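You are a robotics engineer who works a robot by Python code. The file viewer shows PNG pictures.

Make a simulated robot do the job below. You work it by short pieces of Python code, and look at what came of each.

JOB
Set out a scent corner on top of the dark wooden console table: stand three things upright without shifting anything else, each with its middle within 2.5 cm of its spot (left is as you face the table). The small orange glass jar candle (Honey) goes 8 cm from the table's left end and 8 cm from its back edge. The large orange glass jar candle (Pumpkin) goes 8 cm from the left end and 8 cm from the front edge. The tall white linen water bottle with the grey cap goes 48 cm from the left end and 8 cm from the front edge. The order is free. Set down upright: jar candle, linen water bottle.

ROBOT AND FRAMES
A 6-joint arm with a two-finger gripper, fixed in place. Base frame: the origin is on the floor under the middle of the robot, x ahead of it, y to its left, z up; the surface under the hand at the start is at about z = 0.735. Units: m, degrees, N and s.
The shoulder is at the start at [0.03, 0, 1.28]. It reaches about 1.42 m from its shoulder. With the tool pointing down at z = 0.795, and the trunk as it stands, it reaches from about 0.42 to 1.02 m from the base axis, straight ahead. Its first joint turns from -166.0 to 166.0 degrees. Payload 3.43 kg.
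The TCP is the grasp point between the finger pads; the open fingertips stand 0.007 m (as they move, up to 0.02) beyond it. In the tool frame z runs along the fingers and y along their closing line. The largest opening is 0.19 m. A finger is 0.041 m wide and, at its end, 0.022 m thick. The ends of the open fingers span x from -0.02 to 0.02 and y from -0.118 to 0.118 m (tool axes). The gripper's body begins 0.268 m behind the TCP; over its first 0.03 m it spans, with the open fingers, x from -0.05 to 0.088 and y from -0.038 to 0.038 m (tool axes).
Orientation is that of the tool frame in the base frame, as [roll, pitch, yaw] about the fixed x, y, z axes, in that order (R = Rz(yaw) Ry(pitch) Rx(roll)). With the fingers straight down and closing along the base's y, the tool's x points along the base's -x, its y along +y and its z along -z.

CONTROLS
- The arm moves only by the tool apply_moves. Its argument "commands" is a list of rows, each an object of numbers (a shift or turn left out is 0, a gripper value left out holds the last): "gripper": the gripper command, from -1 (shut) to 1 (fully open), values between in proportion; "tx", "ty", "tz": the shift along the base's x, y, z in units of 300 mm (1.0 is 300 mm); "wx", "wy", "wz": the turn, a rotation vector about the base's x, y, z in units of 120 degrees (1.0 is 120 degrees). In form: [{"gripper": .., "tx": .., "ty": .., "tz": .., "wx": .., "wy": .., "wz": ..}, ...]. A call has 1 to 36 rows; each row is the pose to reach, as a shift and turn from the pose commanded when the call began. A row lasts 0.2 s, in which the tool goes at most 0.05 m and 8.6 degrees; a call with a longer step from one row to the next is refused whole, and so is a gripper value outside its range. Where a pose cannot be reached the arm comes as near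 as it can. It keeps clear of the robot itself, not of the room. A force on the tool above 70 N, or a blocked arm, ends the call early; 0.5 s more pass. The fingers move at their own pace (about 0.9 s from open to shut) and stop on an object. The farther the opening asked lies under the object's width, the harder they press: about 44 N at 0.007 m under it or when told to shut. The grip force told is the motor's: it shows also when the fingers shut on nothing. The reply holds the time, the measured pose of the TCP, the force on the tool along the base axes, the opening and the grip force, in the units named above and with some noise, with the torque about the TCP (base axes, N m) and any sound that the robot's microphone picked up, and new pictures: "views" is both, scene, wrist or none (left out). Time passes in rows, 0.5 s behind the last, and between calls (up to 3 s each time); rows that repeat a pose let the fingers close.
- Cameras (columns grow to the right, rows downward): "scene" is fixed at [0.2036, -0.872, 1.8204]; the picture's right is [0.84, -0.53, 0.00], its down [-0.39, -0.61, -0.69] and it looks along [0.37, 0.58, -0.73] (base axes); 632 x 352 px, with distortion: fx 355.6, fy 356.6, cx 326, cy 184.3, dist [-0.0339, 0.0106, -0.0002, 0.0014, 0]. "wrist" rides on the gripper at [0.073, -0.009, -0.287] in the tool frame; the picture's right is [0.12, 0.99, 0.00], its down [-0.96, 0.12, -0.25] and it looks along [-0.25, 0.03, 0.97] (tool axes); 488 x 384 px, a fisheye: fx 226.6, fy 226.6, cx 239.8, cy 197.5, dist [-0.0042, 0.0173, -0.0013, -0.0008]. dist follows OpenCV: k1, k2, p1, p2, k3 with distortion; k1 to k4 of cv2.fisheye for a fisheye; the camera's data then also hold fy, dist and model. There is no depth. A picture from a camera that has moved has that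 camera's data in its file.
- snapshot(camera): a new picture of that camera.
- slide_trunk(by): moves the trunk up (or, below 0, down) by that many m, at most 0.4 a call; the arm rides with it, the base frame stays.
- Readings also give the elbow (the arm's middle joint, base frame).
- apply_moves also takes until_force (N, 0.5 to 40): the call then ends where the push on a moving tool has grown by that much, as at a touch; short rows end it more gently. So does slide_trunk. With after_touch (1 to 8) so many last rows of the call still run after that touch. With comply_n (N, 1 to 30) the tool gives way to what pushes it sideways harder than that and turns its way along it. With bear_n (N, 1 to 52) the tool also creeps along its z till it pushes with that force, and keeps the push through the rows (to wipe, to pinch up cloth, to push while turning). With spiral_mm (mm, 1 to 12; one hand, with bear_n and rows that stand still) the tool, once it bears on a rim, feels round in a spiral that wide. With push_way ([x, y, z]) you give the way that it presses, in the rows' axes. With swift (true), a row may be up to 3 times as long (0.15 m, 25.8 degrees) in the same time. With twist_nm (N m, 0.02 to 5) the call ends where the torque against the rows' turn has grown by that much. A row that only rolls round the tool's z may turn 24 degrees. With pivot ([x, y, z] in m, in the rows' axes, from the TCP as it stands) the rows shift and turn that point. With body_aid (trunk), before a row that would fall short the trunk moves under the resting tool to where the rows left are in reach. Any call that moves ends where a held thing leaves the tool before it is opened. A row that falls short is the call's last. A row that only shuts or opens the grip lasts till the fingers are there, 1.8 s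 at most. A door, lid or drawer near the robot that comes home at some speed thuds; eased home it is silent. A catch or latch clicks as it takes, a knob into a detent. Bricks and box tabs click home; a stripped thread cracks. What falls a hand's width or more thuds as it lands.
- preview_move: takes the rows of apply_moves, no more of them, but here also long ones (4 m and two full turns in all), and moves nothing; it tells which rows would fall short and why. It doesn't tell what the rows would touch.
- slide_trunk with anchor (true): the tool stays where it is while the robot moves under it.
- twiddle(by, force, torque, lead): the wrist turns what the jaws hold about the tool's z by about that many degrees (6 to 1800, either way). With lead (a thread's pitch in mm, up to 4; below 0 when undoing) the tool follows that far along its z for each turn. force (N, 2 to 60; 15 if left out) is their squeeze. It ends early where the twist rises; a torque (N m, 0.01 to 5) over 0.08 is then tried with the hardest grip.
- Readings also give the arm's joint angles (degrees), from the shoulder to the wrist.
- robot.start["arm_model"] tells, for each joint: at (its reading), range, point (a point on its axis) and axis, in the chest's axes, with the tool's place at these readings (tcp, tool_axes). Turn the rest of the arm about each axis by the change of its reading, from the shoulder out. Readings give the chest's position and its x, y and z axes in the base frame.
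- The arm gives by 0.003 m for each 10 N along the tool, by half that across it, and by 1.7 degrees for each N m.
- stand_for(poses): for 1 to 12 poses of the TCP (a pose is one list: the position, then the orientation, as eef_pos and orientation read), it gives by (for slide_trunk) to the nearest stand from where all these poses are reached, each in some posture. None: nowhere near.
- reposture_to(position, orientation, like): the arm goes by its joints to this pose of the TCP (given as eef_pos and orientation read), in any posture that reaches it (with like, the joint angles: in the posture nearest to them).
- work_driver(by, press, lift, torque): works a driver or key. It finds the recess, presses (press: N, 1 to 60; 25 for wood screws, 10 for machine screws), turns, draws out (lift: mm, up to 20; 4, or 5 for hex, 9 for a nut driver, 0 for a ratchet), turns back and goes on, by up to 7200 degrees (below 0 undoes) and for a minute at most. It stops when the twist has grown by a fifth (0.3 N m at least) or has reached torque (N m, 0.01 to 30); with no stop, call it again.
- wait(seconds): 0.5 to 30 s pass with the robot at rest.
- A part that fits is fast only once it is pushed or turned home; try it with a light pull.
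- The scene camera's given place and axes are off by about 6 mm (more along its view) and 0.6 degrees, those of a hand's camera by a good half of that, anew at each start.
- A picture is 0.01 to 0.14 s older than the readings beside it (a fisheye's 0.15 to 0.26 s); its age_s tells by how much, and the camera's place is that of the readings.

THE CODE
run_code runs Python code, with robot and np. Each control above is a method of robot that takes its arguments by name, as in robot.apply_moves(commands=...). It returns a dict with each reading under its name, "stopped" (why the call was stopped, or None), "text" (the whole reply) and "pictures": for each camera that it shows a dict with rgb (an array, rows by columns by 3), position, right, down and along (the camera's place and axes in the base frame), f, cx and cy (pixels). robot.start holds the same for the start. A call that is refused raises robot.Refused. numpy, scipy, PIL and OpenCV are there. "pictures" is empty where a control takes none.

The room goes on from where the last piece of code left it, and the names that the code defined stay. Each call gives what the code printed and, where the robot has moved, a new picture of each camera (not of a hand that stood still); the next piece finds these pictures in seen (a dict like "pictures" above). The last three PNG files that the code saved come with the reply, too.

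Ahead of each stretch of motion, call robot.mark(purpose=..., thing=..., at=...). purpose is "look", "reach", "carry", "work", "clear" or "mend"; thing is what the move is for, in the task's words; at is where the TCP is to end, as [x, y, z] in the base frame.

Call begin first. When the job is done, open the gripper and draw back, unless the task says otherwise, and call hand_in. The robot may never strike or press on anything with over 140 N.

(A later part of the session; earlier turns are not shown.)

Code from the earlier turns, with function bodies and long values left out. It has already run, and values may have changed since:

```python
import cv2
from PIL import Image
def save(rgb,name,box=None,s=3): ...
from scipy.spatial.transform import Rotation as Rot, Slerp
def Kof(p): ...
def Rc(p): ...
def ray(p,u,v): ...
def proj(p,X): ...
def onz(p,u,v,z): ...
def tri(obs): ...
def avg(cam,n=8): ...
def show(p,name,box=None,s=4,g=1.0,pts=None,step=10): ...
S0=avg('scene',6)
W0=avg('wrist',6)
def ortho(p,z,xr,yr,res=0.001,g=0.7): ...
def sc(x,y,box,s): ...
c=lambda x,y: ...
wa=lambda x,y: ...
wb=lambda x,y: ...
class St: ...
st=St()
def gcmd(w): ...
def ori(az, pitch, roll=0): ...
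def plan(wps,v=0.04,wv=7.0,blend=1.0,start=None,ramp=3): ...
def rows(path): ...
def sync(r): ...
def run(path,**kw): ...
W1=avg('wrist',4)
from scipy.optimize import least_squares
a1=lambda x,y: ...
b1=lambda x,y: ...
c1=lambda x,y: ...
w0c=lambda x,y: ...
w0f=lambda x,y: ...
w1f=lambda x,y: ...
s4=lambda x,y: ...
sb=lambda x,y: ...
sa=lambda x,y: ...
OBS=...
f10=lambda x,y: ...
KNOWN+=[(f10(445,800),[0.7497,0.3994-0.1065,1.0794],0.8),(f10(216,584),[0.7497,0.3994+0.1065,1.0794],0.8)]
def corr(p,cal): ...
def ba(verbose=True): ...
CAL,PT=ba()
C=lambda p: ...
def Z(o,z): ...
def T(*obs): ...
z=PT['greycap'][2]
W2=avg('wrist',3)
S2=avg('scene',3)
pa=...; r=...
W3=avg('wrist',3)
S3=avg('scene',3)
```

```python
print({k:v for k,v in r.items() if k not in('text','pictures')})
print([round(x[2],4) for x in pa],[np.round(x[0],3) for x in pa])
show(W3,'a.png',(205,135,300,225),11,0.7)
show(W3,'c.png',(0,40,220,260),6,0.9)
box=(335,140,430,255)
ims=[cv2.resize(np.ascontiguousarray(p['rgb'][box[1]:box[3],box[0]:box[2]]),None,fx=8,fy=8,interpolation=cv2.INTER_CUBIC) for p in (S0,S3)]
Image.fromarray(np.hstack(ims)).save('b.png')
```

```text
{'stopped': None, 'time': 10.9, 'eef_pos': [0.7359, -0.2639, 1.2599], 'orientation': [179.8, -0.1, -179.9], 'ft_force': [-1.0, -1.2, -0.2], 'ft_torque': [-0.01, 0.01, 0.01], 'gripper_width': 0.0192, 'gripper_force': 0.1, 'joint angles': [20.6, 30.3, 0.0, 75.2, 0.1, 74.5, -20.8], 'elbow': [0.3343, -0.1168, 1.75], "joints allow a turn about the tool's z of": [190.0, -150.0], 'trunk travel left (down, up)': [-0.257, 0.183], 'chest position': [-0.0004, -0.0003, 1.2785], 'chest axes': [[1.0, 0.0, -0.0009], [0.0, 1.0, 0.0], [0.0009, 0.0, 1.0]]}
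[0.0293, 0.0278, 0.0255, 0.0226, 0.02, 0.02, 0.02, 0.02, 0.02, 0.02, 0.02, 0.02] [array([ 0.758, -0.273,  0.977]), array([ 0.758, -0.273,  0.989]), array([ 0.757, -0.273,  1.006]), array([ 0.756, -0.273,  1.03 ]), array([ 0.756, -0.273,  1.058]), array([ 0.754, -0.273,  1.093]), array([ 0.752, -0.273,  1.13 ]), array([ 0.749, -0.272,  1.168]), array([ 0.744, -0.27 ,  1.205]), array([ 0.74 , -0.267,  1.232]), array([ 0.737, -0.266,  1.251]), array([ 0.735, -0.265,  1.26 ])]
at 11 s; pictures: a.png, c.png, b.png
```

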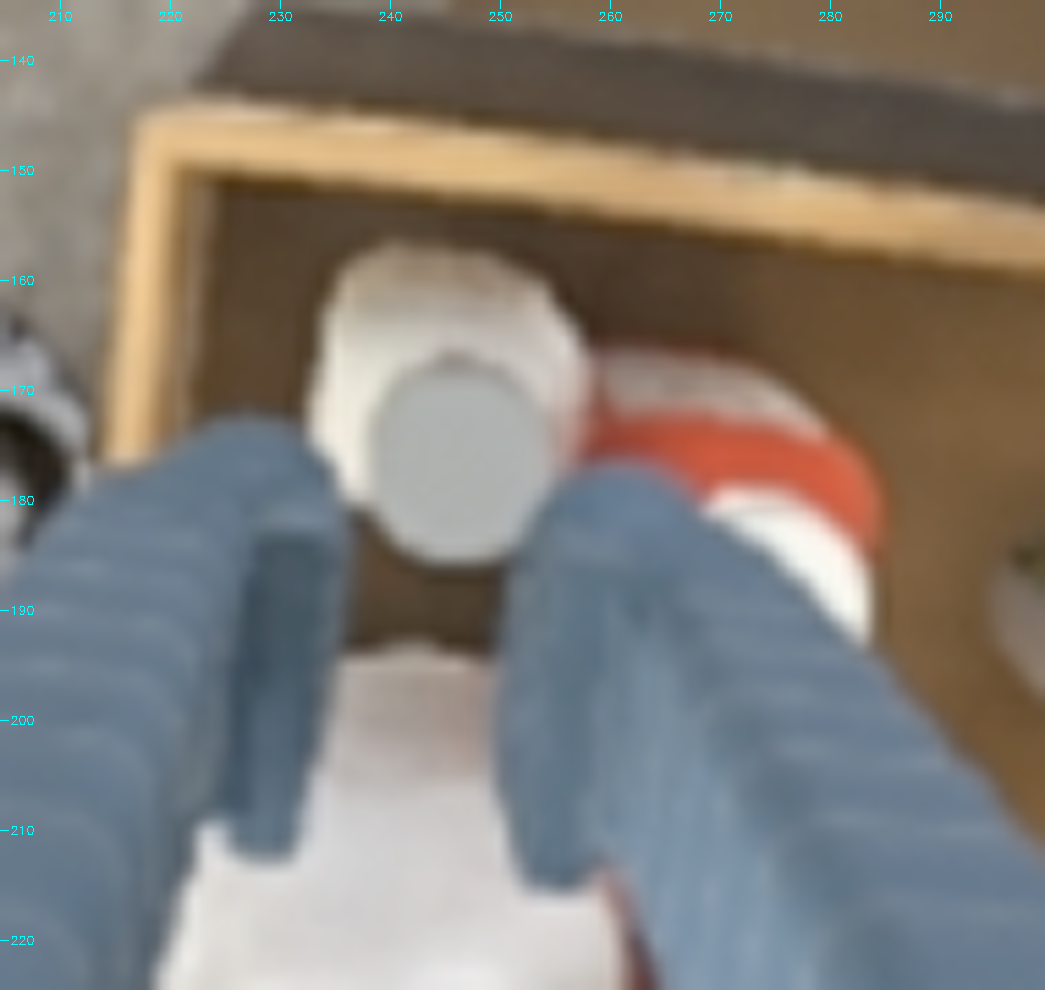

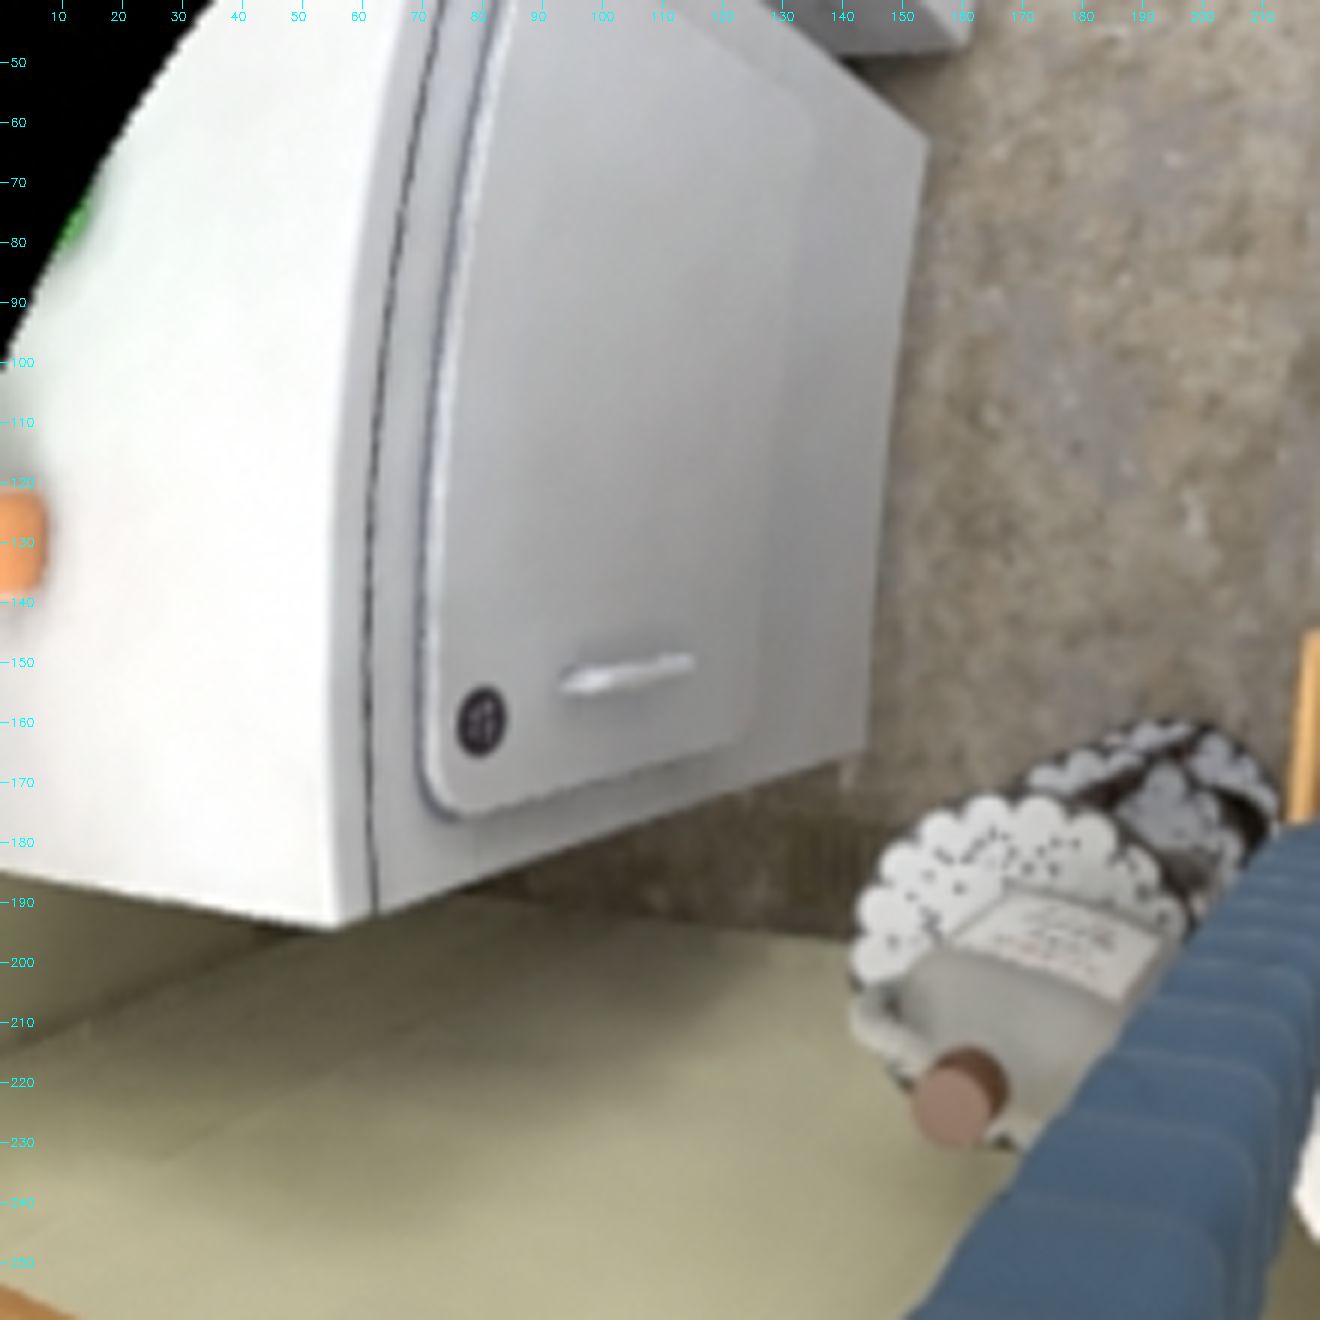

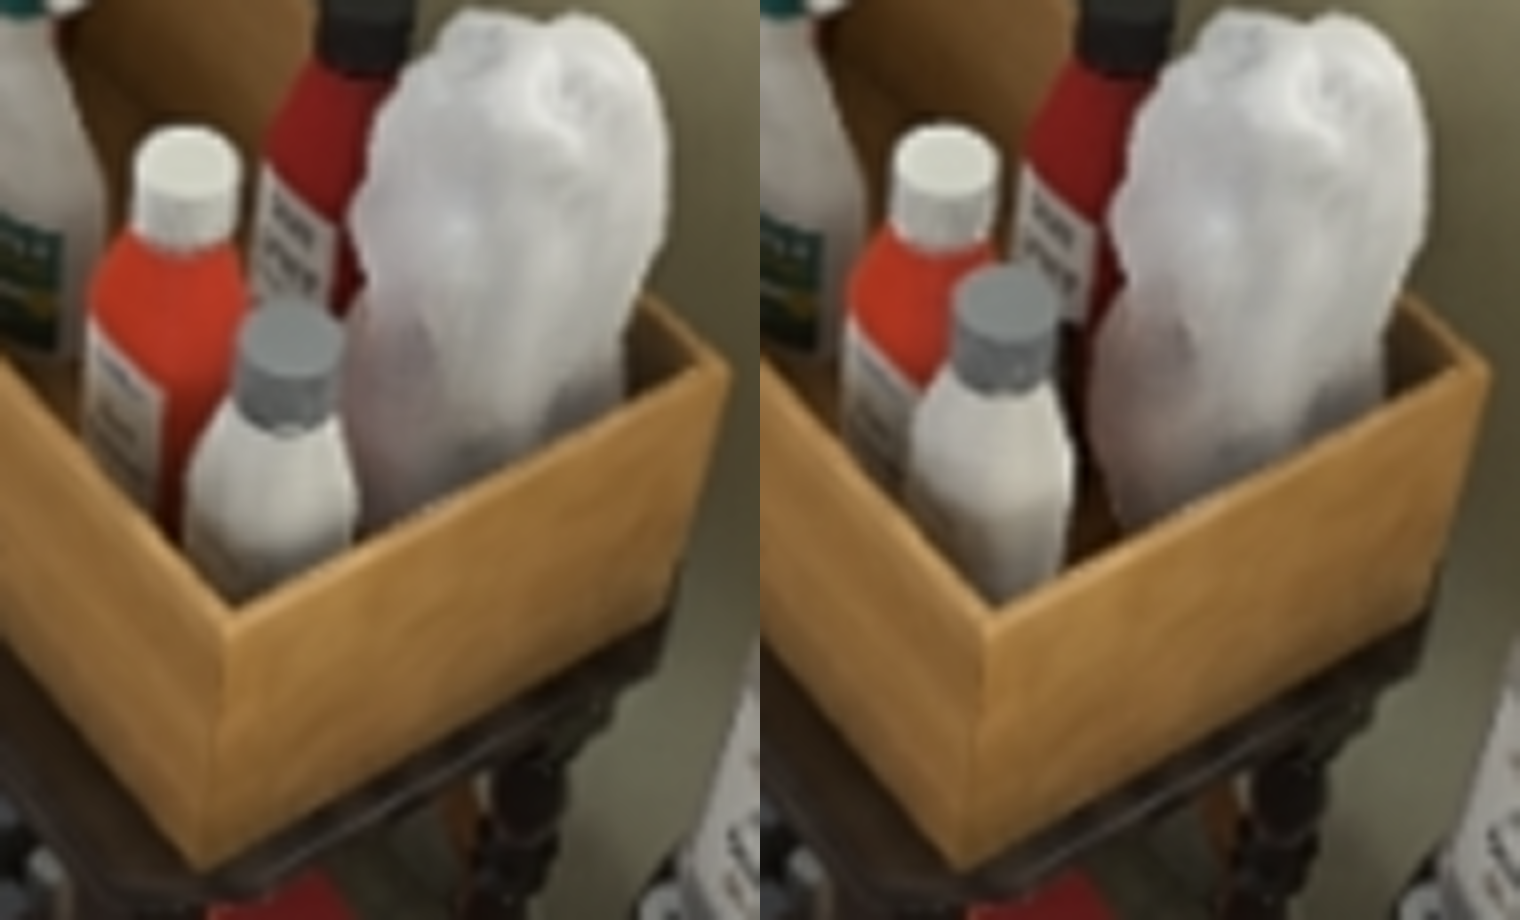

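```python
w3=lambda x,y:(W3,)+sc(x,y,(205,135),11)
X,e=T(w3(462,467),(S3,)+sc(461,683,(300,80),7));print(X,e)
robot.mark(purpose='mend',thing='linen water bottle',at=[float(X[0]),float(X[1]),0.969])
pa=plan([((X[0],X[1],1.12),None,0.072),((X[0],X[1],1.03),None,None),((X[0],X[1],0.969),None,None,0.025)],v=0.04,blend=0.6)
r=run(pa)
W4=avg('wrist',3);S4=avg('scene',3)
show(W4,'a.png',(170,130,320,270),6,0.7)
show(S4,'b.png',(330,140,420,230),9,0.7)
```

```text
[ 0.7544 -0.2463  0.9861] [0.0001 0.0001]
STOP/short stopped in row 12: the force on the tool passed its limit at 73 N (the readings are from after the stop); the commanded pose is now the measured one [-0.0045  0.0021 -0.0367]
time: 13.8
eef_pos: [0.7589, -0.2484, 1.0057]
orientation: [173.9, 3.4, 180.0]
ft_force: [-1.3, 0.9, 0.8]
ft_torque: [-0.16, -0.08, -0.03]
gripper_width: 0.0716
gripper_force: 0.0
joint angles: [22.6, 42.1, 0.0, 89.9, 9.4, 47.8, -29.0]
elbow: [0.4124, -0.1593, 1.6734]
joints allow a turn about the tool's z of: [200.0, -140.0]
trunk travel left (down, up): [-0.258, 0.182]
chest position: [-0.0009, 0.0012, 1.2784]
chest axes: [[1.0, 0.0007, 0.0012], [-0.0007, 1.0, -0.0013], [-0.0012, 0.0013, 1.0]]
stops so far: 1, the hardest at 73 N
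stopped in row 12: the force on the tool passed its limit at 73 N (the readings are from after the stop); the commanded pose is now the measured one
at 14 s; hardest force stop 73 N; pictures: scene, wrist, a.png, b.png
```

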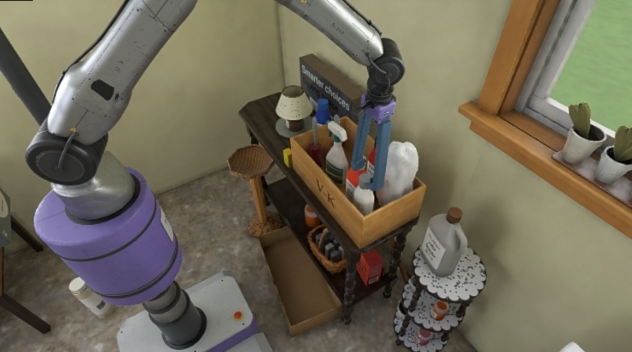

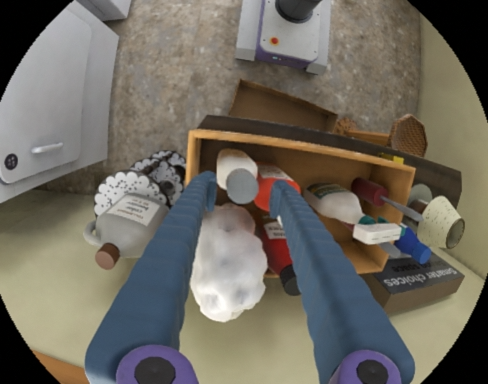

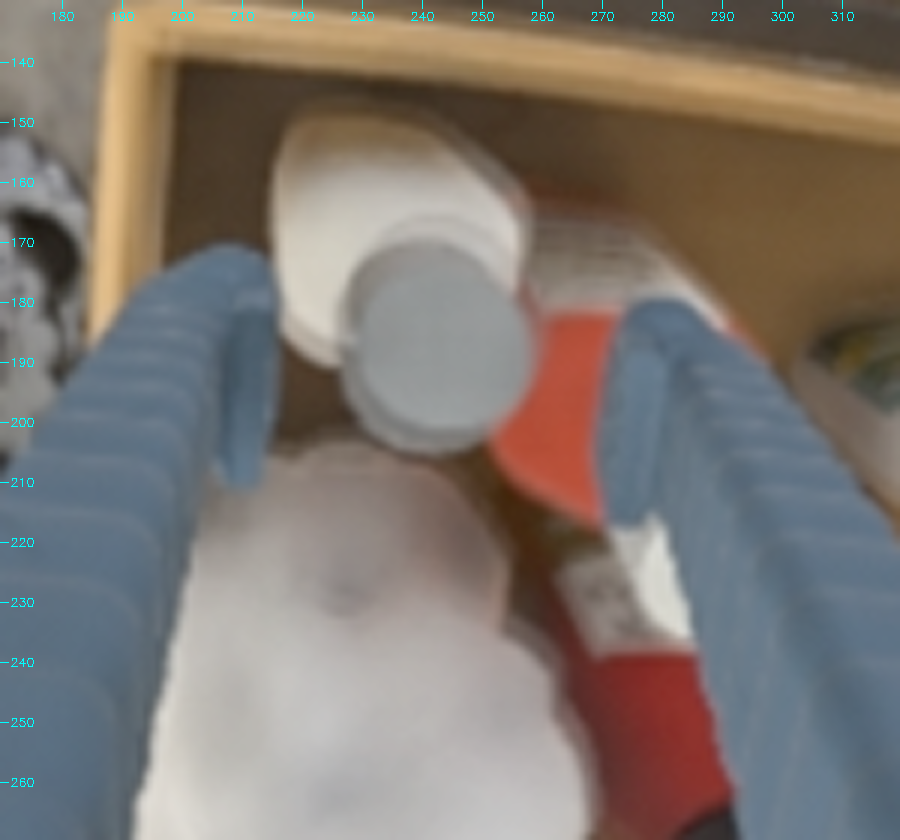

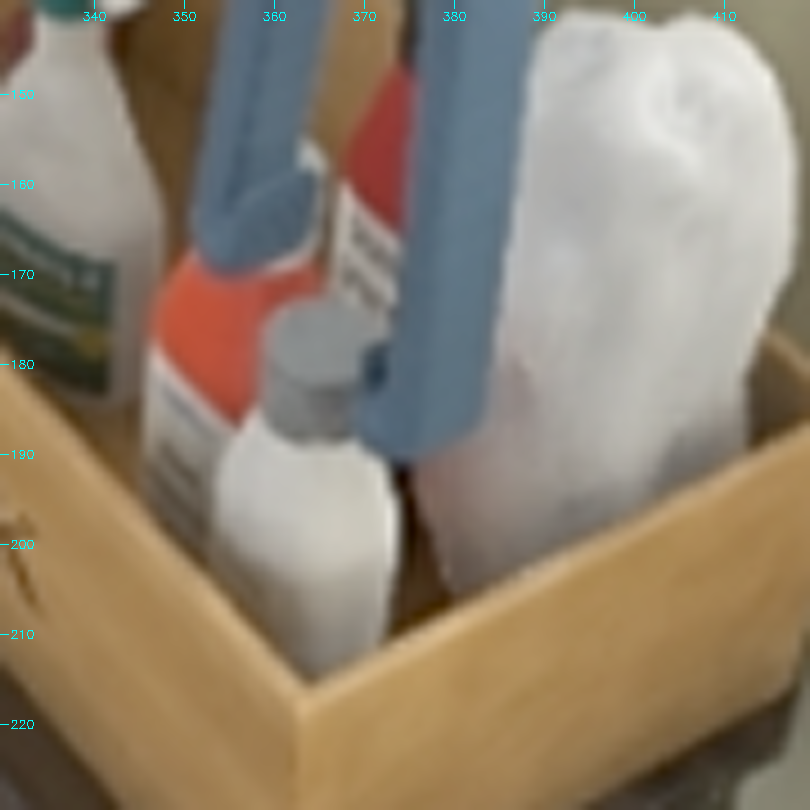

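```python
W4=avg('wrist',3);S4=avg('scene',3)
print(W4['position'],W4['along'],seen['wrist']['position'],seen['wrist']['along'])
show(W4,'a.png',(170,130,320,330),6,0.7)
box=(280,100,440,260)
d=np.abs(S4['rgb'].astype(int)-S3['rgb']).astype(np.uint8)
ims=[cv2.resize(np.ascontiguousarray(p[box[1]:box[3],box[0]:box[2]]),None,fx=5,fy=5,interpolation=cv2.INTER_CUBIC) for p in (S4['rgb'],np.clip(d.astype(int)*3,0,255).astype(np.uint8))]
Image.fromarray(np.hstack(ims)).save('b.png')
print('bag front',T(a1(885,795),(W2,243,217.5),w3(415,650)))
```

```text
[ 0.6747 -0.2834  1.2823] [ 0.2929  0.1234 -0.9481] [ 0.6736 -0.2833  1.283 ] [ 0.2956  0.1238 -0.9472]
bag front (array([ 0.8405, -0.2547,  0.814 ]), array([0.0056, 0.0043, 0.0099]))
at 14 s; pictures: a.png, b.png
```

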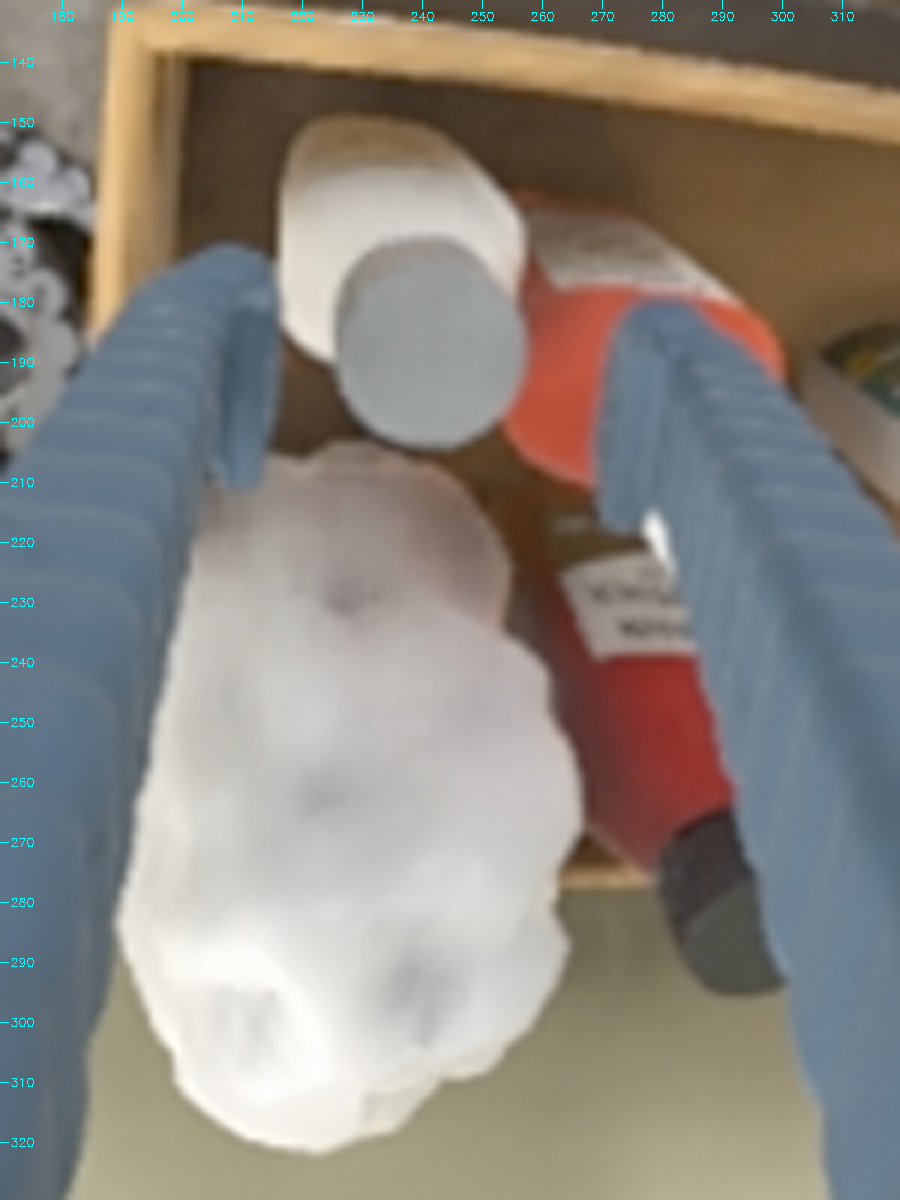

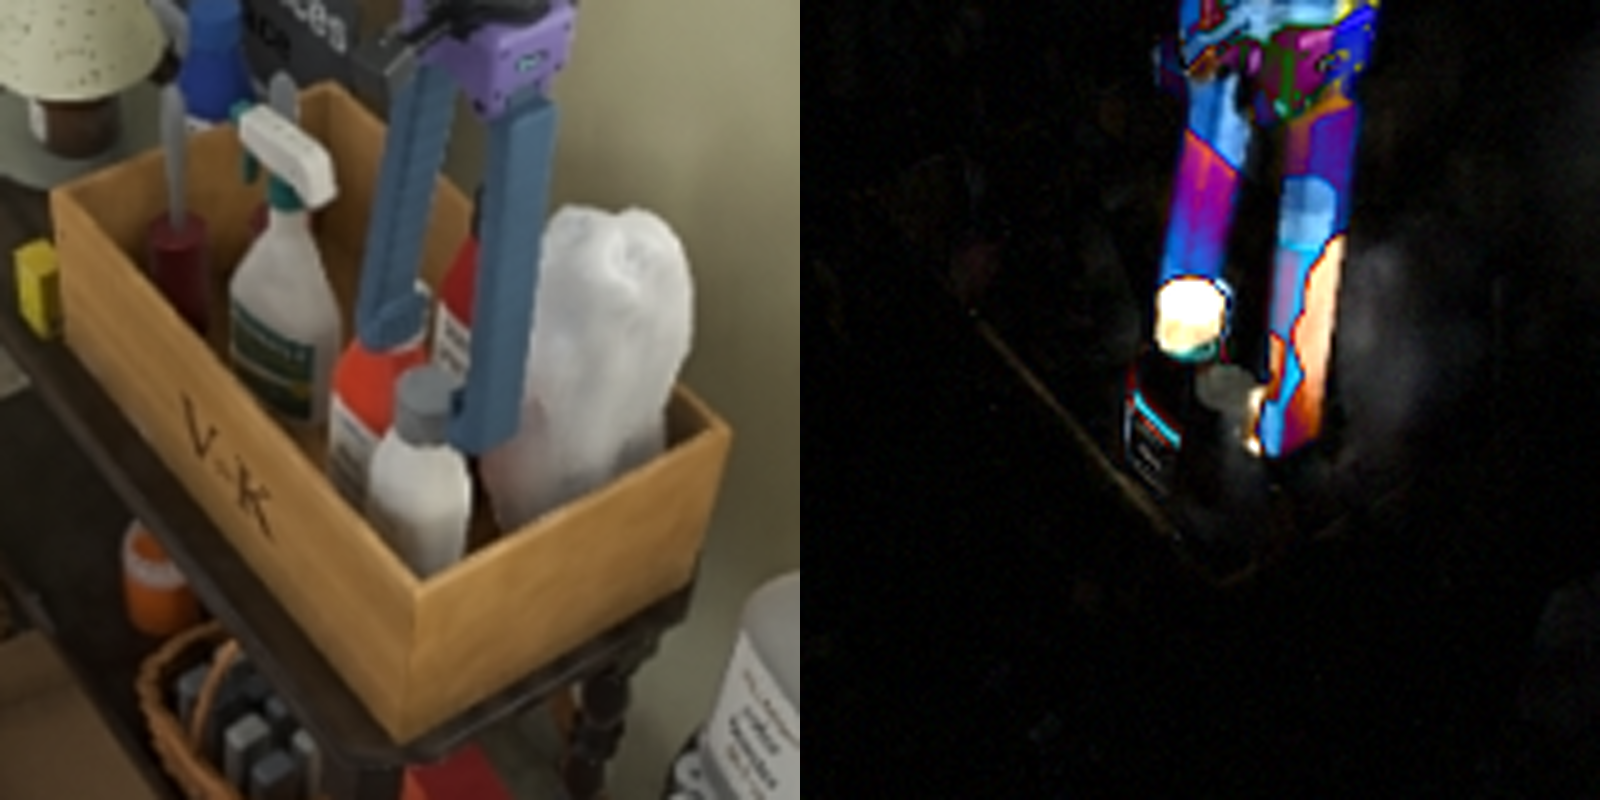

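```python
X,e=T(w3(462,467),(S3,)+sc(461,683,(300,80),7),(W4,241.7,188.5));print(X,e)
robot.mark(purpose='mend',thing='linen water bottle',at=[float(X[0]),float(X[1]),0.969])
pa=plan([((0.757,-0.25,1.035),ori(8,90),0.07),((X[0],X[1],1.035),ori(45,90),None),((X[0],X[1],1.02),ori(50,90),None)],v=0.02,blend=0.5,ramp=2)
r=run(pa)
W5=avg('wrist',3)
print(Z((W5,242,190),0.986))
show(W5,'a.png',(170,120,320,290),6,0.7,pts=proj(C(W5),[[X[0],X[1],0.986]]+[np.array([X[0],X[1],0.99])+ori(50,90).apply([a,b,0]) for a in(-.0205,0,.0205) for b in(-.058,-.035,.035,.058)]))
```

```text
[ 0.7548 -0.2466  0.9863] [0.0006 0.0004 0.001 ]
time: 16.8
eef_pos: [0.7575, -0.2469, 1.0179]
orientation: [-179.2, -0.6, -130.2]
ft_force: [-0.8, 0.1, 0.0]
ft_torque: [0.02, -0.01, 0.02]
gripper_width: 0.0716
gripper_force: 0.1
joint angles: [18.4, 41.0, 0.0, 89.7, -1.1, 48.7, -67.5]
elbow: [0.4186, -0.1327, 1.68]
joints allow a turn about the tool's z of: [240.0, -100.0]
trunk travel left (down, up): [-0.258, 0.182]
chest position: [0.0009, -0.0002, 1.2783]
chest axes: [[1.0, 0.0004, -0.0008], [-0.0004, 1.0, 0.0], [0.0008, 0.0, 1.0]]
stops so far: 1, the hardest at 73 N
[ 0.7566 -0.2486  0.986 ]
at 17 s; pictures: scene, wrist, a.png
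```

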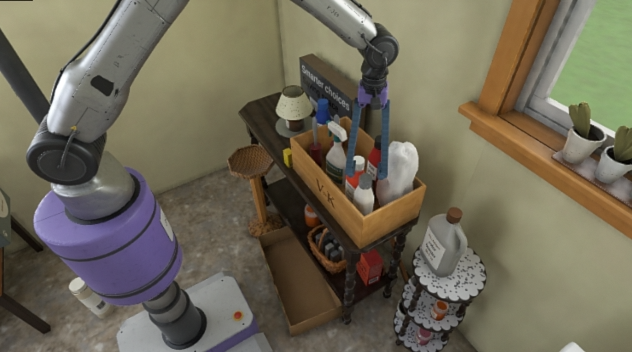

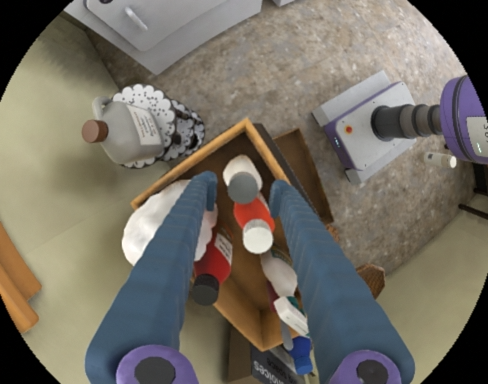

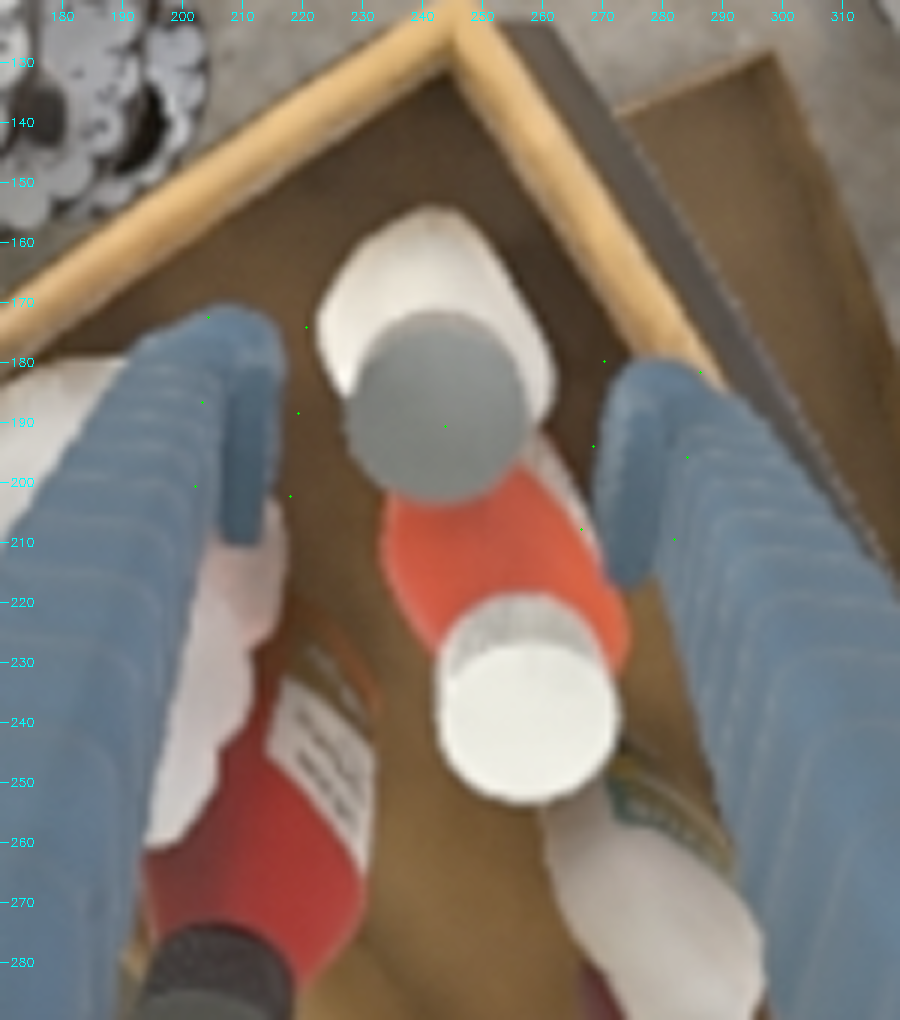

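```python
pa=plan([((0.756,-0.248,0.969),None,None)],v=0.02,blend=0,ramp=0)
r=run(pa,until_force=8)
if not r['stopped']:
    r=run([(st.p,st.R,0.0)])
    W6=avg('wrist',1);S6=avg('scene',2)
    robot.mark(purpose='carry',thing='linen water bottle',at=[0.731,0.271,0.96])
    r=run(plan([(st.p+[0,-0.003,0.02],None,None)],v=0.01,blend=0,ramp=1))
    W7=avg('wrist',2);S7=avg('scene',2)
    show(W7,'a.png',(170,120,320,290),6,0.7)
    show(S6,'b.png',(330,140,420,230),9,0.7)
    show(S7,'c.png',(330,140,420,230),9,0.7)
```

```text
time: 19.2
eef_pos: [0.7575, -0.2491, 0.9661]
orientation: [-179.2, -0.7, -130.2]
ft_force: [-0.2, -0.4, 0.0]
ft_torque: [0.02, -0.03, 0.0]
gripper_width: 0.0716
gripper_force: 0.0
joint angles: [18.4, 44.3, 0.0, 91.0, -1.2, 44.2, -67.3]
elbow: [0.4374, -0.1368, 1.6575]
joints allow a turn about the tool's z of: [240.0, -100.0]
trunk travel left (down, up): [-0.258, 0.182]
chest position: [0.0013, -0.0002, 1.2782]
chest axes: [[1.0, 0.0002, -0.0011], [-0.0002, 1.0, 0.0001], [0.0011, -0.0001, 1.0]]
stops so far: 1, the hardest at 73 N
time: 20.6
eef_pos: [0.7587, -0.2489, 0.9651]
orientation: [-179.4, -0.8, -130.2]
ft_force: [-0.8, -0.1, -0.4]
mean force: [-0.14, -0.6, -0.26]
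ft_torque: [-0.18, -0.05, 0.05]
gripper_width: 0.0421
gripper_force: 43.8
joint angles: [18.4, 44.4, 0.0, 90.8, -1.4, 44.5, -67.2]
elbow: [0.4382, -0.138, 1.6559]
joints allow a turn about the tool's z of: [240.0, -100.0]
trunk travel left (down, up): [-0.258, 0.182]
chest position: [0.0013, -0.0002, 1.2782]
chest axes: [[1.0, 0.0001, -0.0011], [-0.0001, 1.0, 0.0001], [0.0011, -0.0001, 1.0]]
stops so far: 1, the hardest at 73 N
time: 21.7
eef_pos: [0.7593, -0.2541, 0.9867]
orientation: [-179.6, -0.4, -130.1]
ft_force: [0.0, -0.5, -4.2]
ft_torque: [0.0, 0.0, 0.02]
gripper_width: 0.0421
gripper_force: 43.2
joint angles: [18.9, 43.2, 0.0, 89.9, -0.8, 46.5, -68.2]
elbow: [0.4299, -0.1375, 1.6636]
joints allow a turn about the tool's z of: [240.0, -100.0]
trunk travel left (down, up): [-0.258, 0.182]
chest position: [0.002, -0.0005, 1.2781]
chest axes: [[1.0, 0.0, -0.0012], [0.0, 1.0, 0.0], [0.0012, 0.0, 1.0]]
stops so far: 1, the hardest at 73 N
at 22 s; pictures: scene, wrist, a.png, b.png, c.png
```

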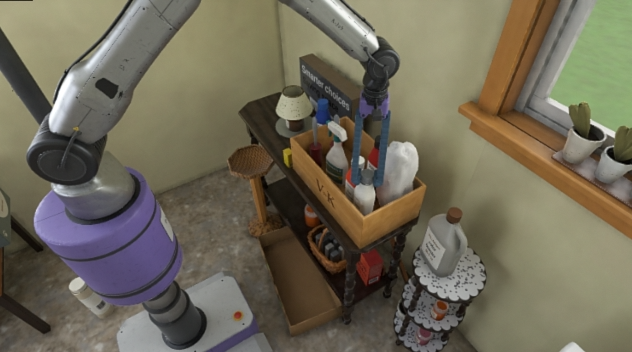

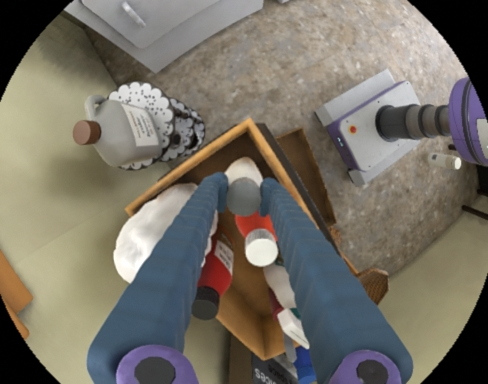

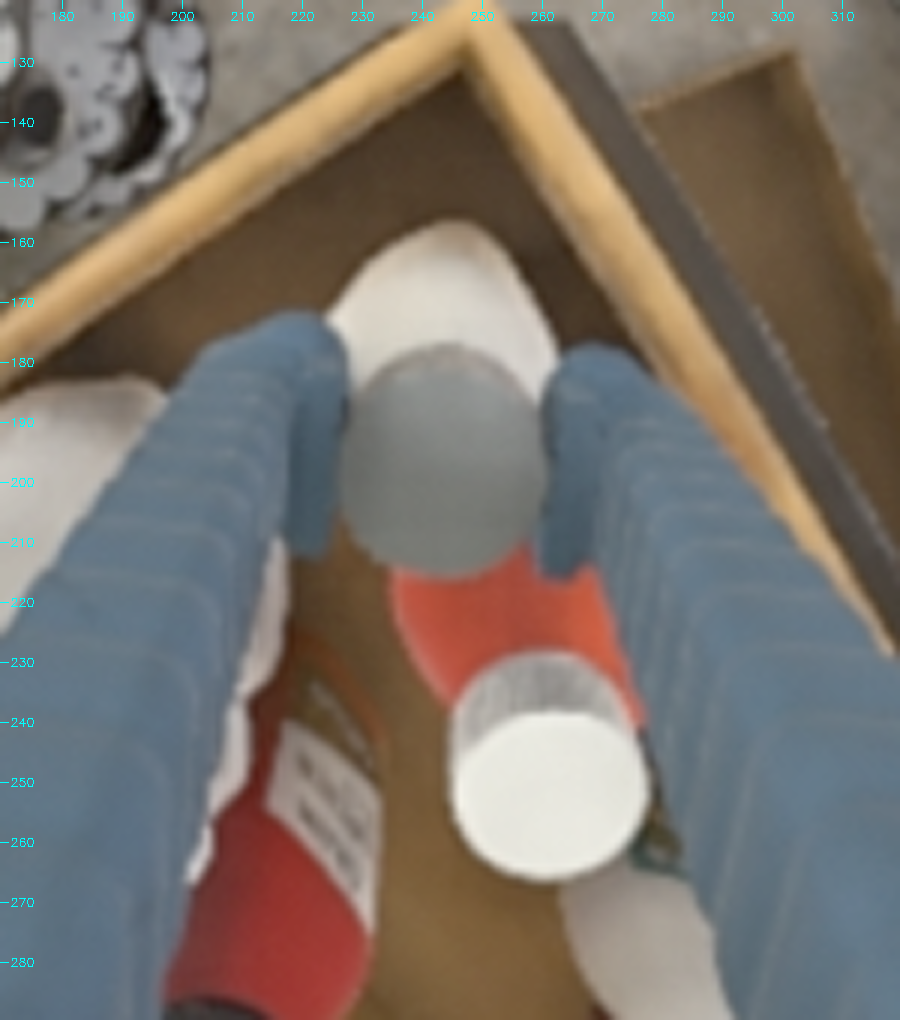

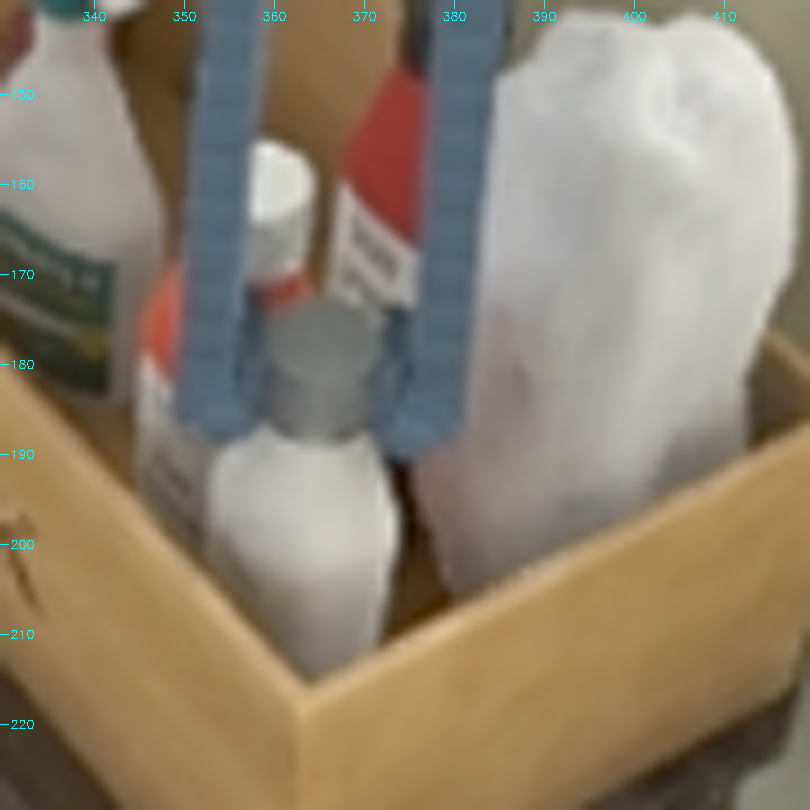

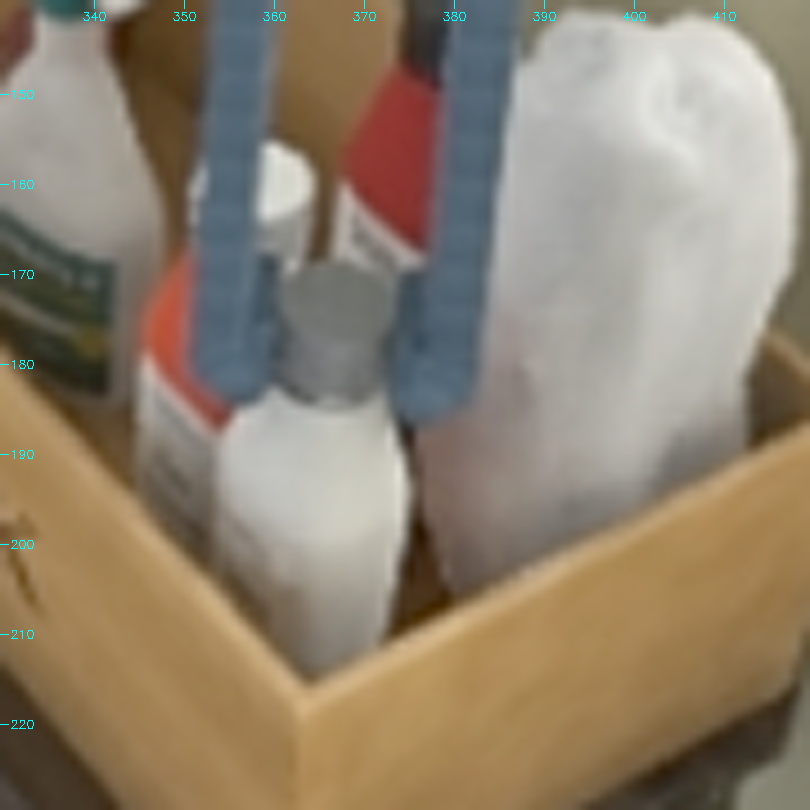

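```python
pa=plan([((0.754,-0.258,1.08),None,None),((0.748,-0.258,1.20),None,None),((0.735,-0.245,1.255),None,None)],v=0.028,blend=0.8)
r=run(pa)
W8=avg('wrist',2)
if r['gripper_width']>0.038 and r['ft_force'][2]<-2.5:
    pa=plan([((0.725,-0.15,1.265),None,None),((0.725,0.19,1.26),None,None),((0.730,0.271,1.19),None,None),((0.730,0.271,0.985),None,None)],v=0.032,blend=1.2,ramp=4)
    r=run(pa)
W9=avg('wrist',3);S9=avg('scene',3)
show(W9,'a.png',None,3,0.7,step=20)
show(S9,'b.png',(225,60,375,200),7,0.7)
Image.fromarray(np.vstack([ortho(C(W9),0.735,(0.55,1.05),(0.0,0.9),0.0007)])).save('c.png')
```

```text
time: 24.8
eef_pos: [0.7373, -0.2459, 1.2521]
orientation: [-179.6, -0.4, -130.1]
ft_force: [0.5, -0.6, -3.9]
ft_torque: [0.03, -0.02, 0.02]
gripper_width: 0.0421
gripper_force: 43.0
joint angles: [18.9, 29.6, 0.0, 77.7, -0.6, 72.3, -68.5]
elbow: [0.333, -0.1015, 1.7531]
joints allow a turn about the tool's z of: [240.0, -100.0]
trunk travel left (down, up): [-0.258, 0.182]
chest position: [0.0017, -0.0006, 1.2781]
chest axes: [[1.0, -0.0001, -0.0011], [0.0001, 1.0, 0.0001], [0.0011, -0.0001, 1.0]]
stops so far: 1, the hardest at 73 N
time: 31.0
eef_pos: [0.7328, 0.2703, 0.9822]
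orientation: [-179.5, -0.4, -130.1]
ft_force: [-0.2, 0.2, -5.1]
ft_torque: [-0.01, -0.03, 0.0]
gripper_width: 0.0421
gripper_force: 43.2
joint angles: [-21.5, 42.2, 0.0, 92.8, -1.0, 45.0, -27.6]
elbow: [0.4162, 0.1541, 1.6717]
joints allow a turn about the tool's z of: [200.0, -140.0]
trunk travel left (down, up): [-0.258, 0.182]
chest position: [0.0018, -0.0004, 1.2781]
chest axes: [[1.0, -0.0001, -0.0011], [0.0001, 1.0, -0.0001], [0.0011, 0.0001, 1.0]]
stops so far: 1, the hardest at 73 N
at 31 s; pictures: scene, wrist, a.png, b.png, c.png
```

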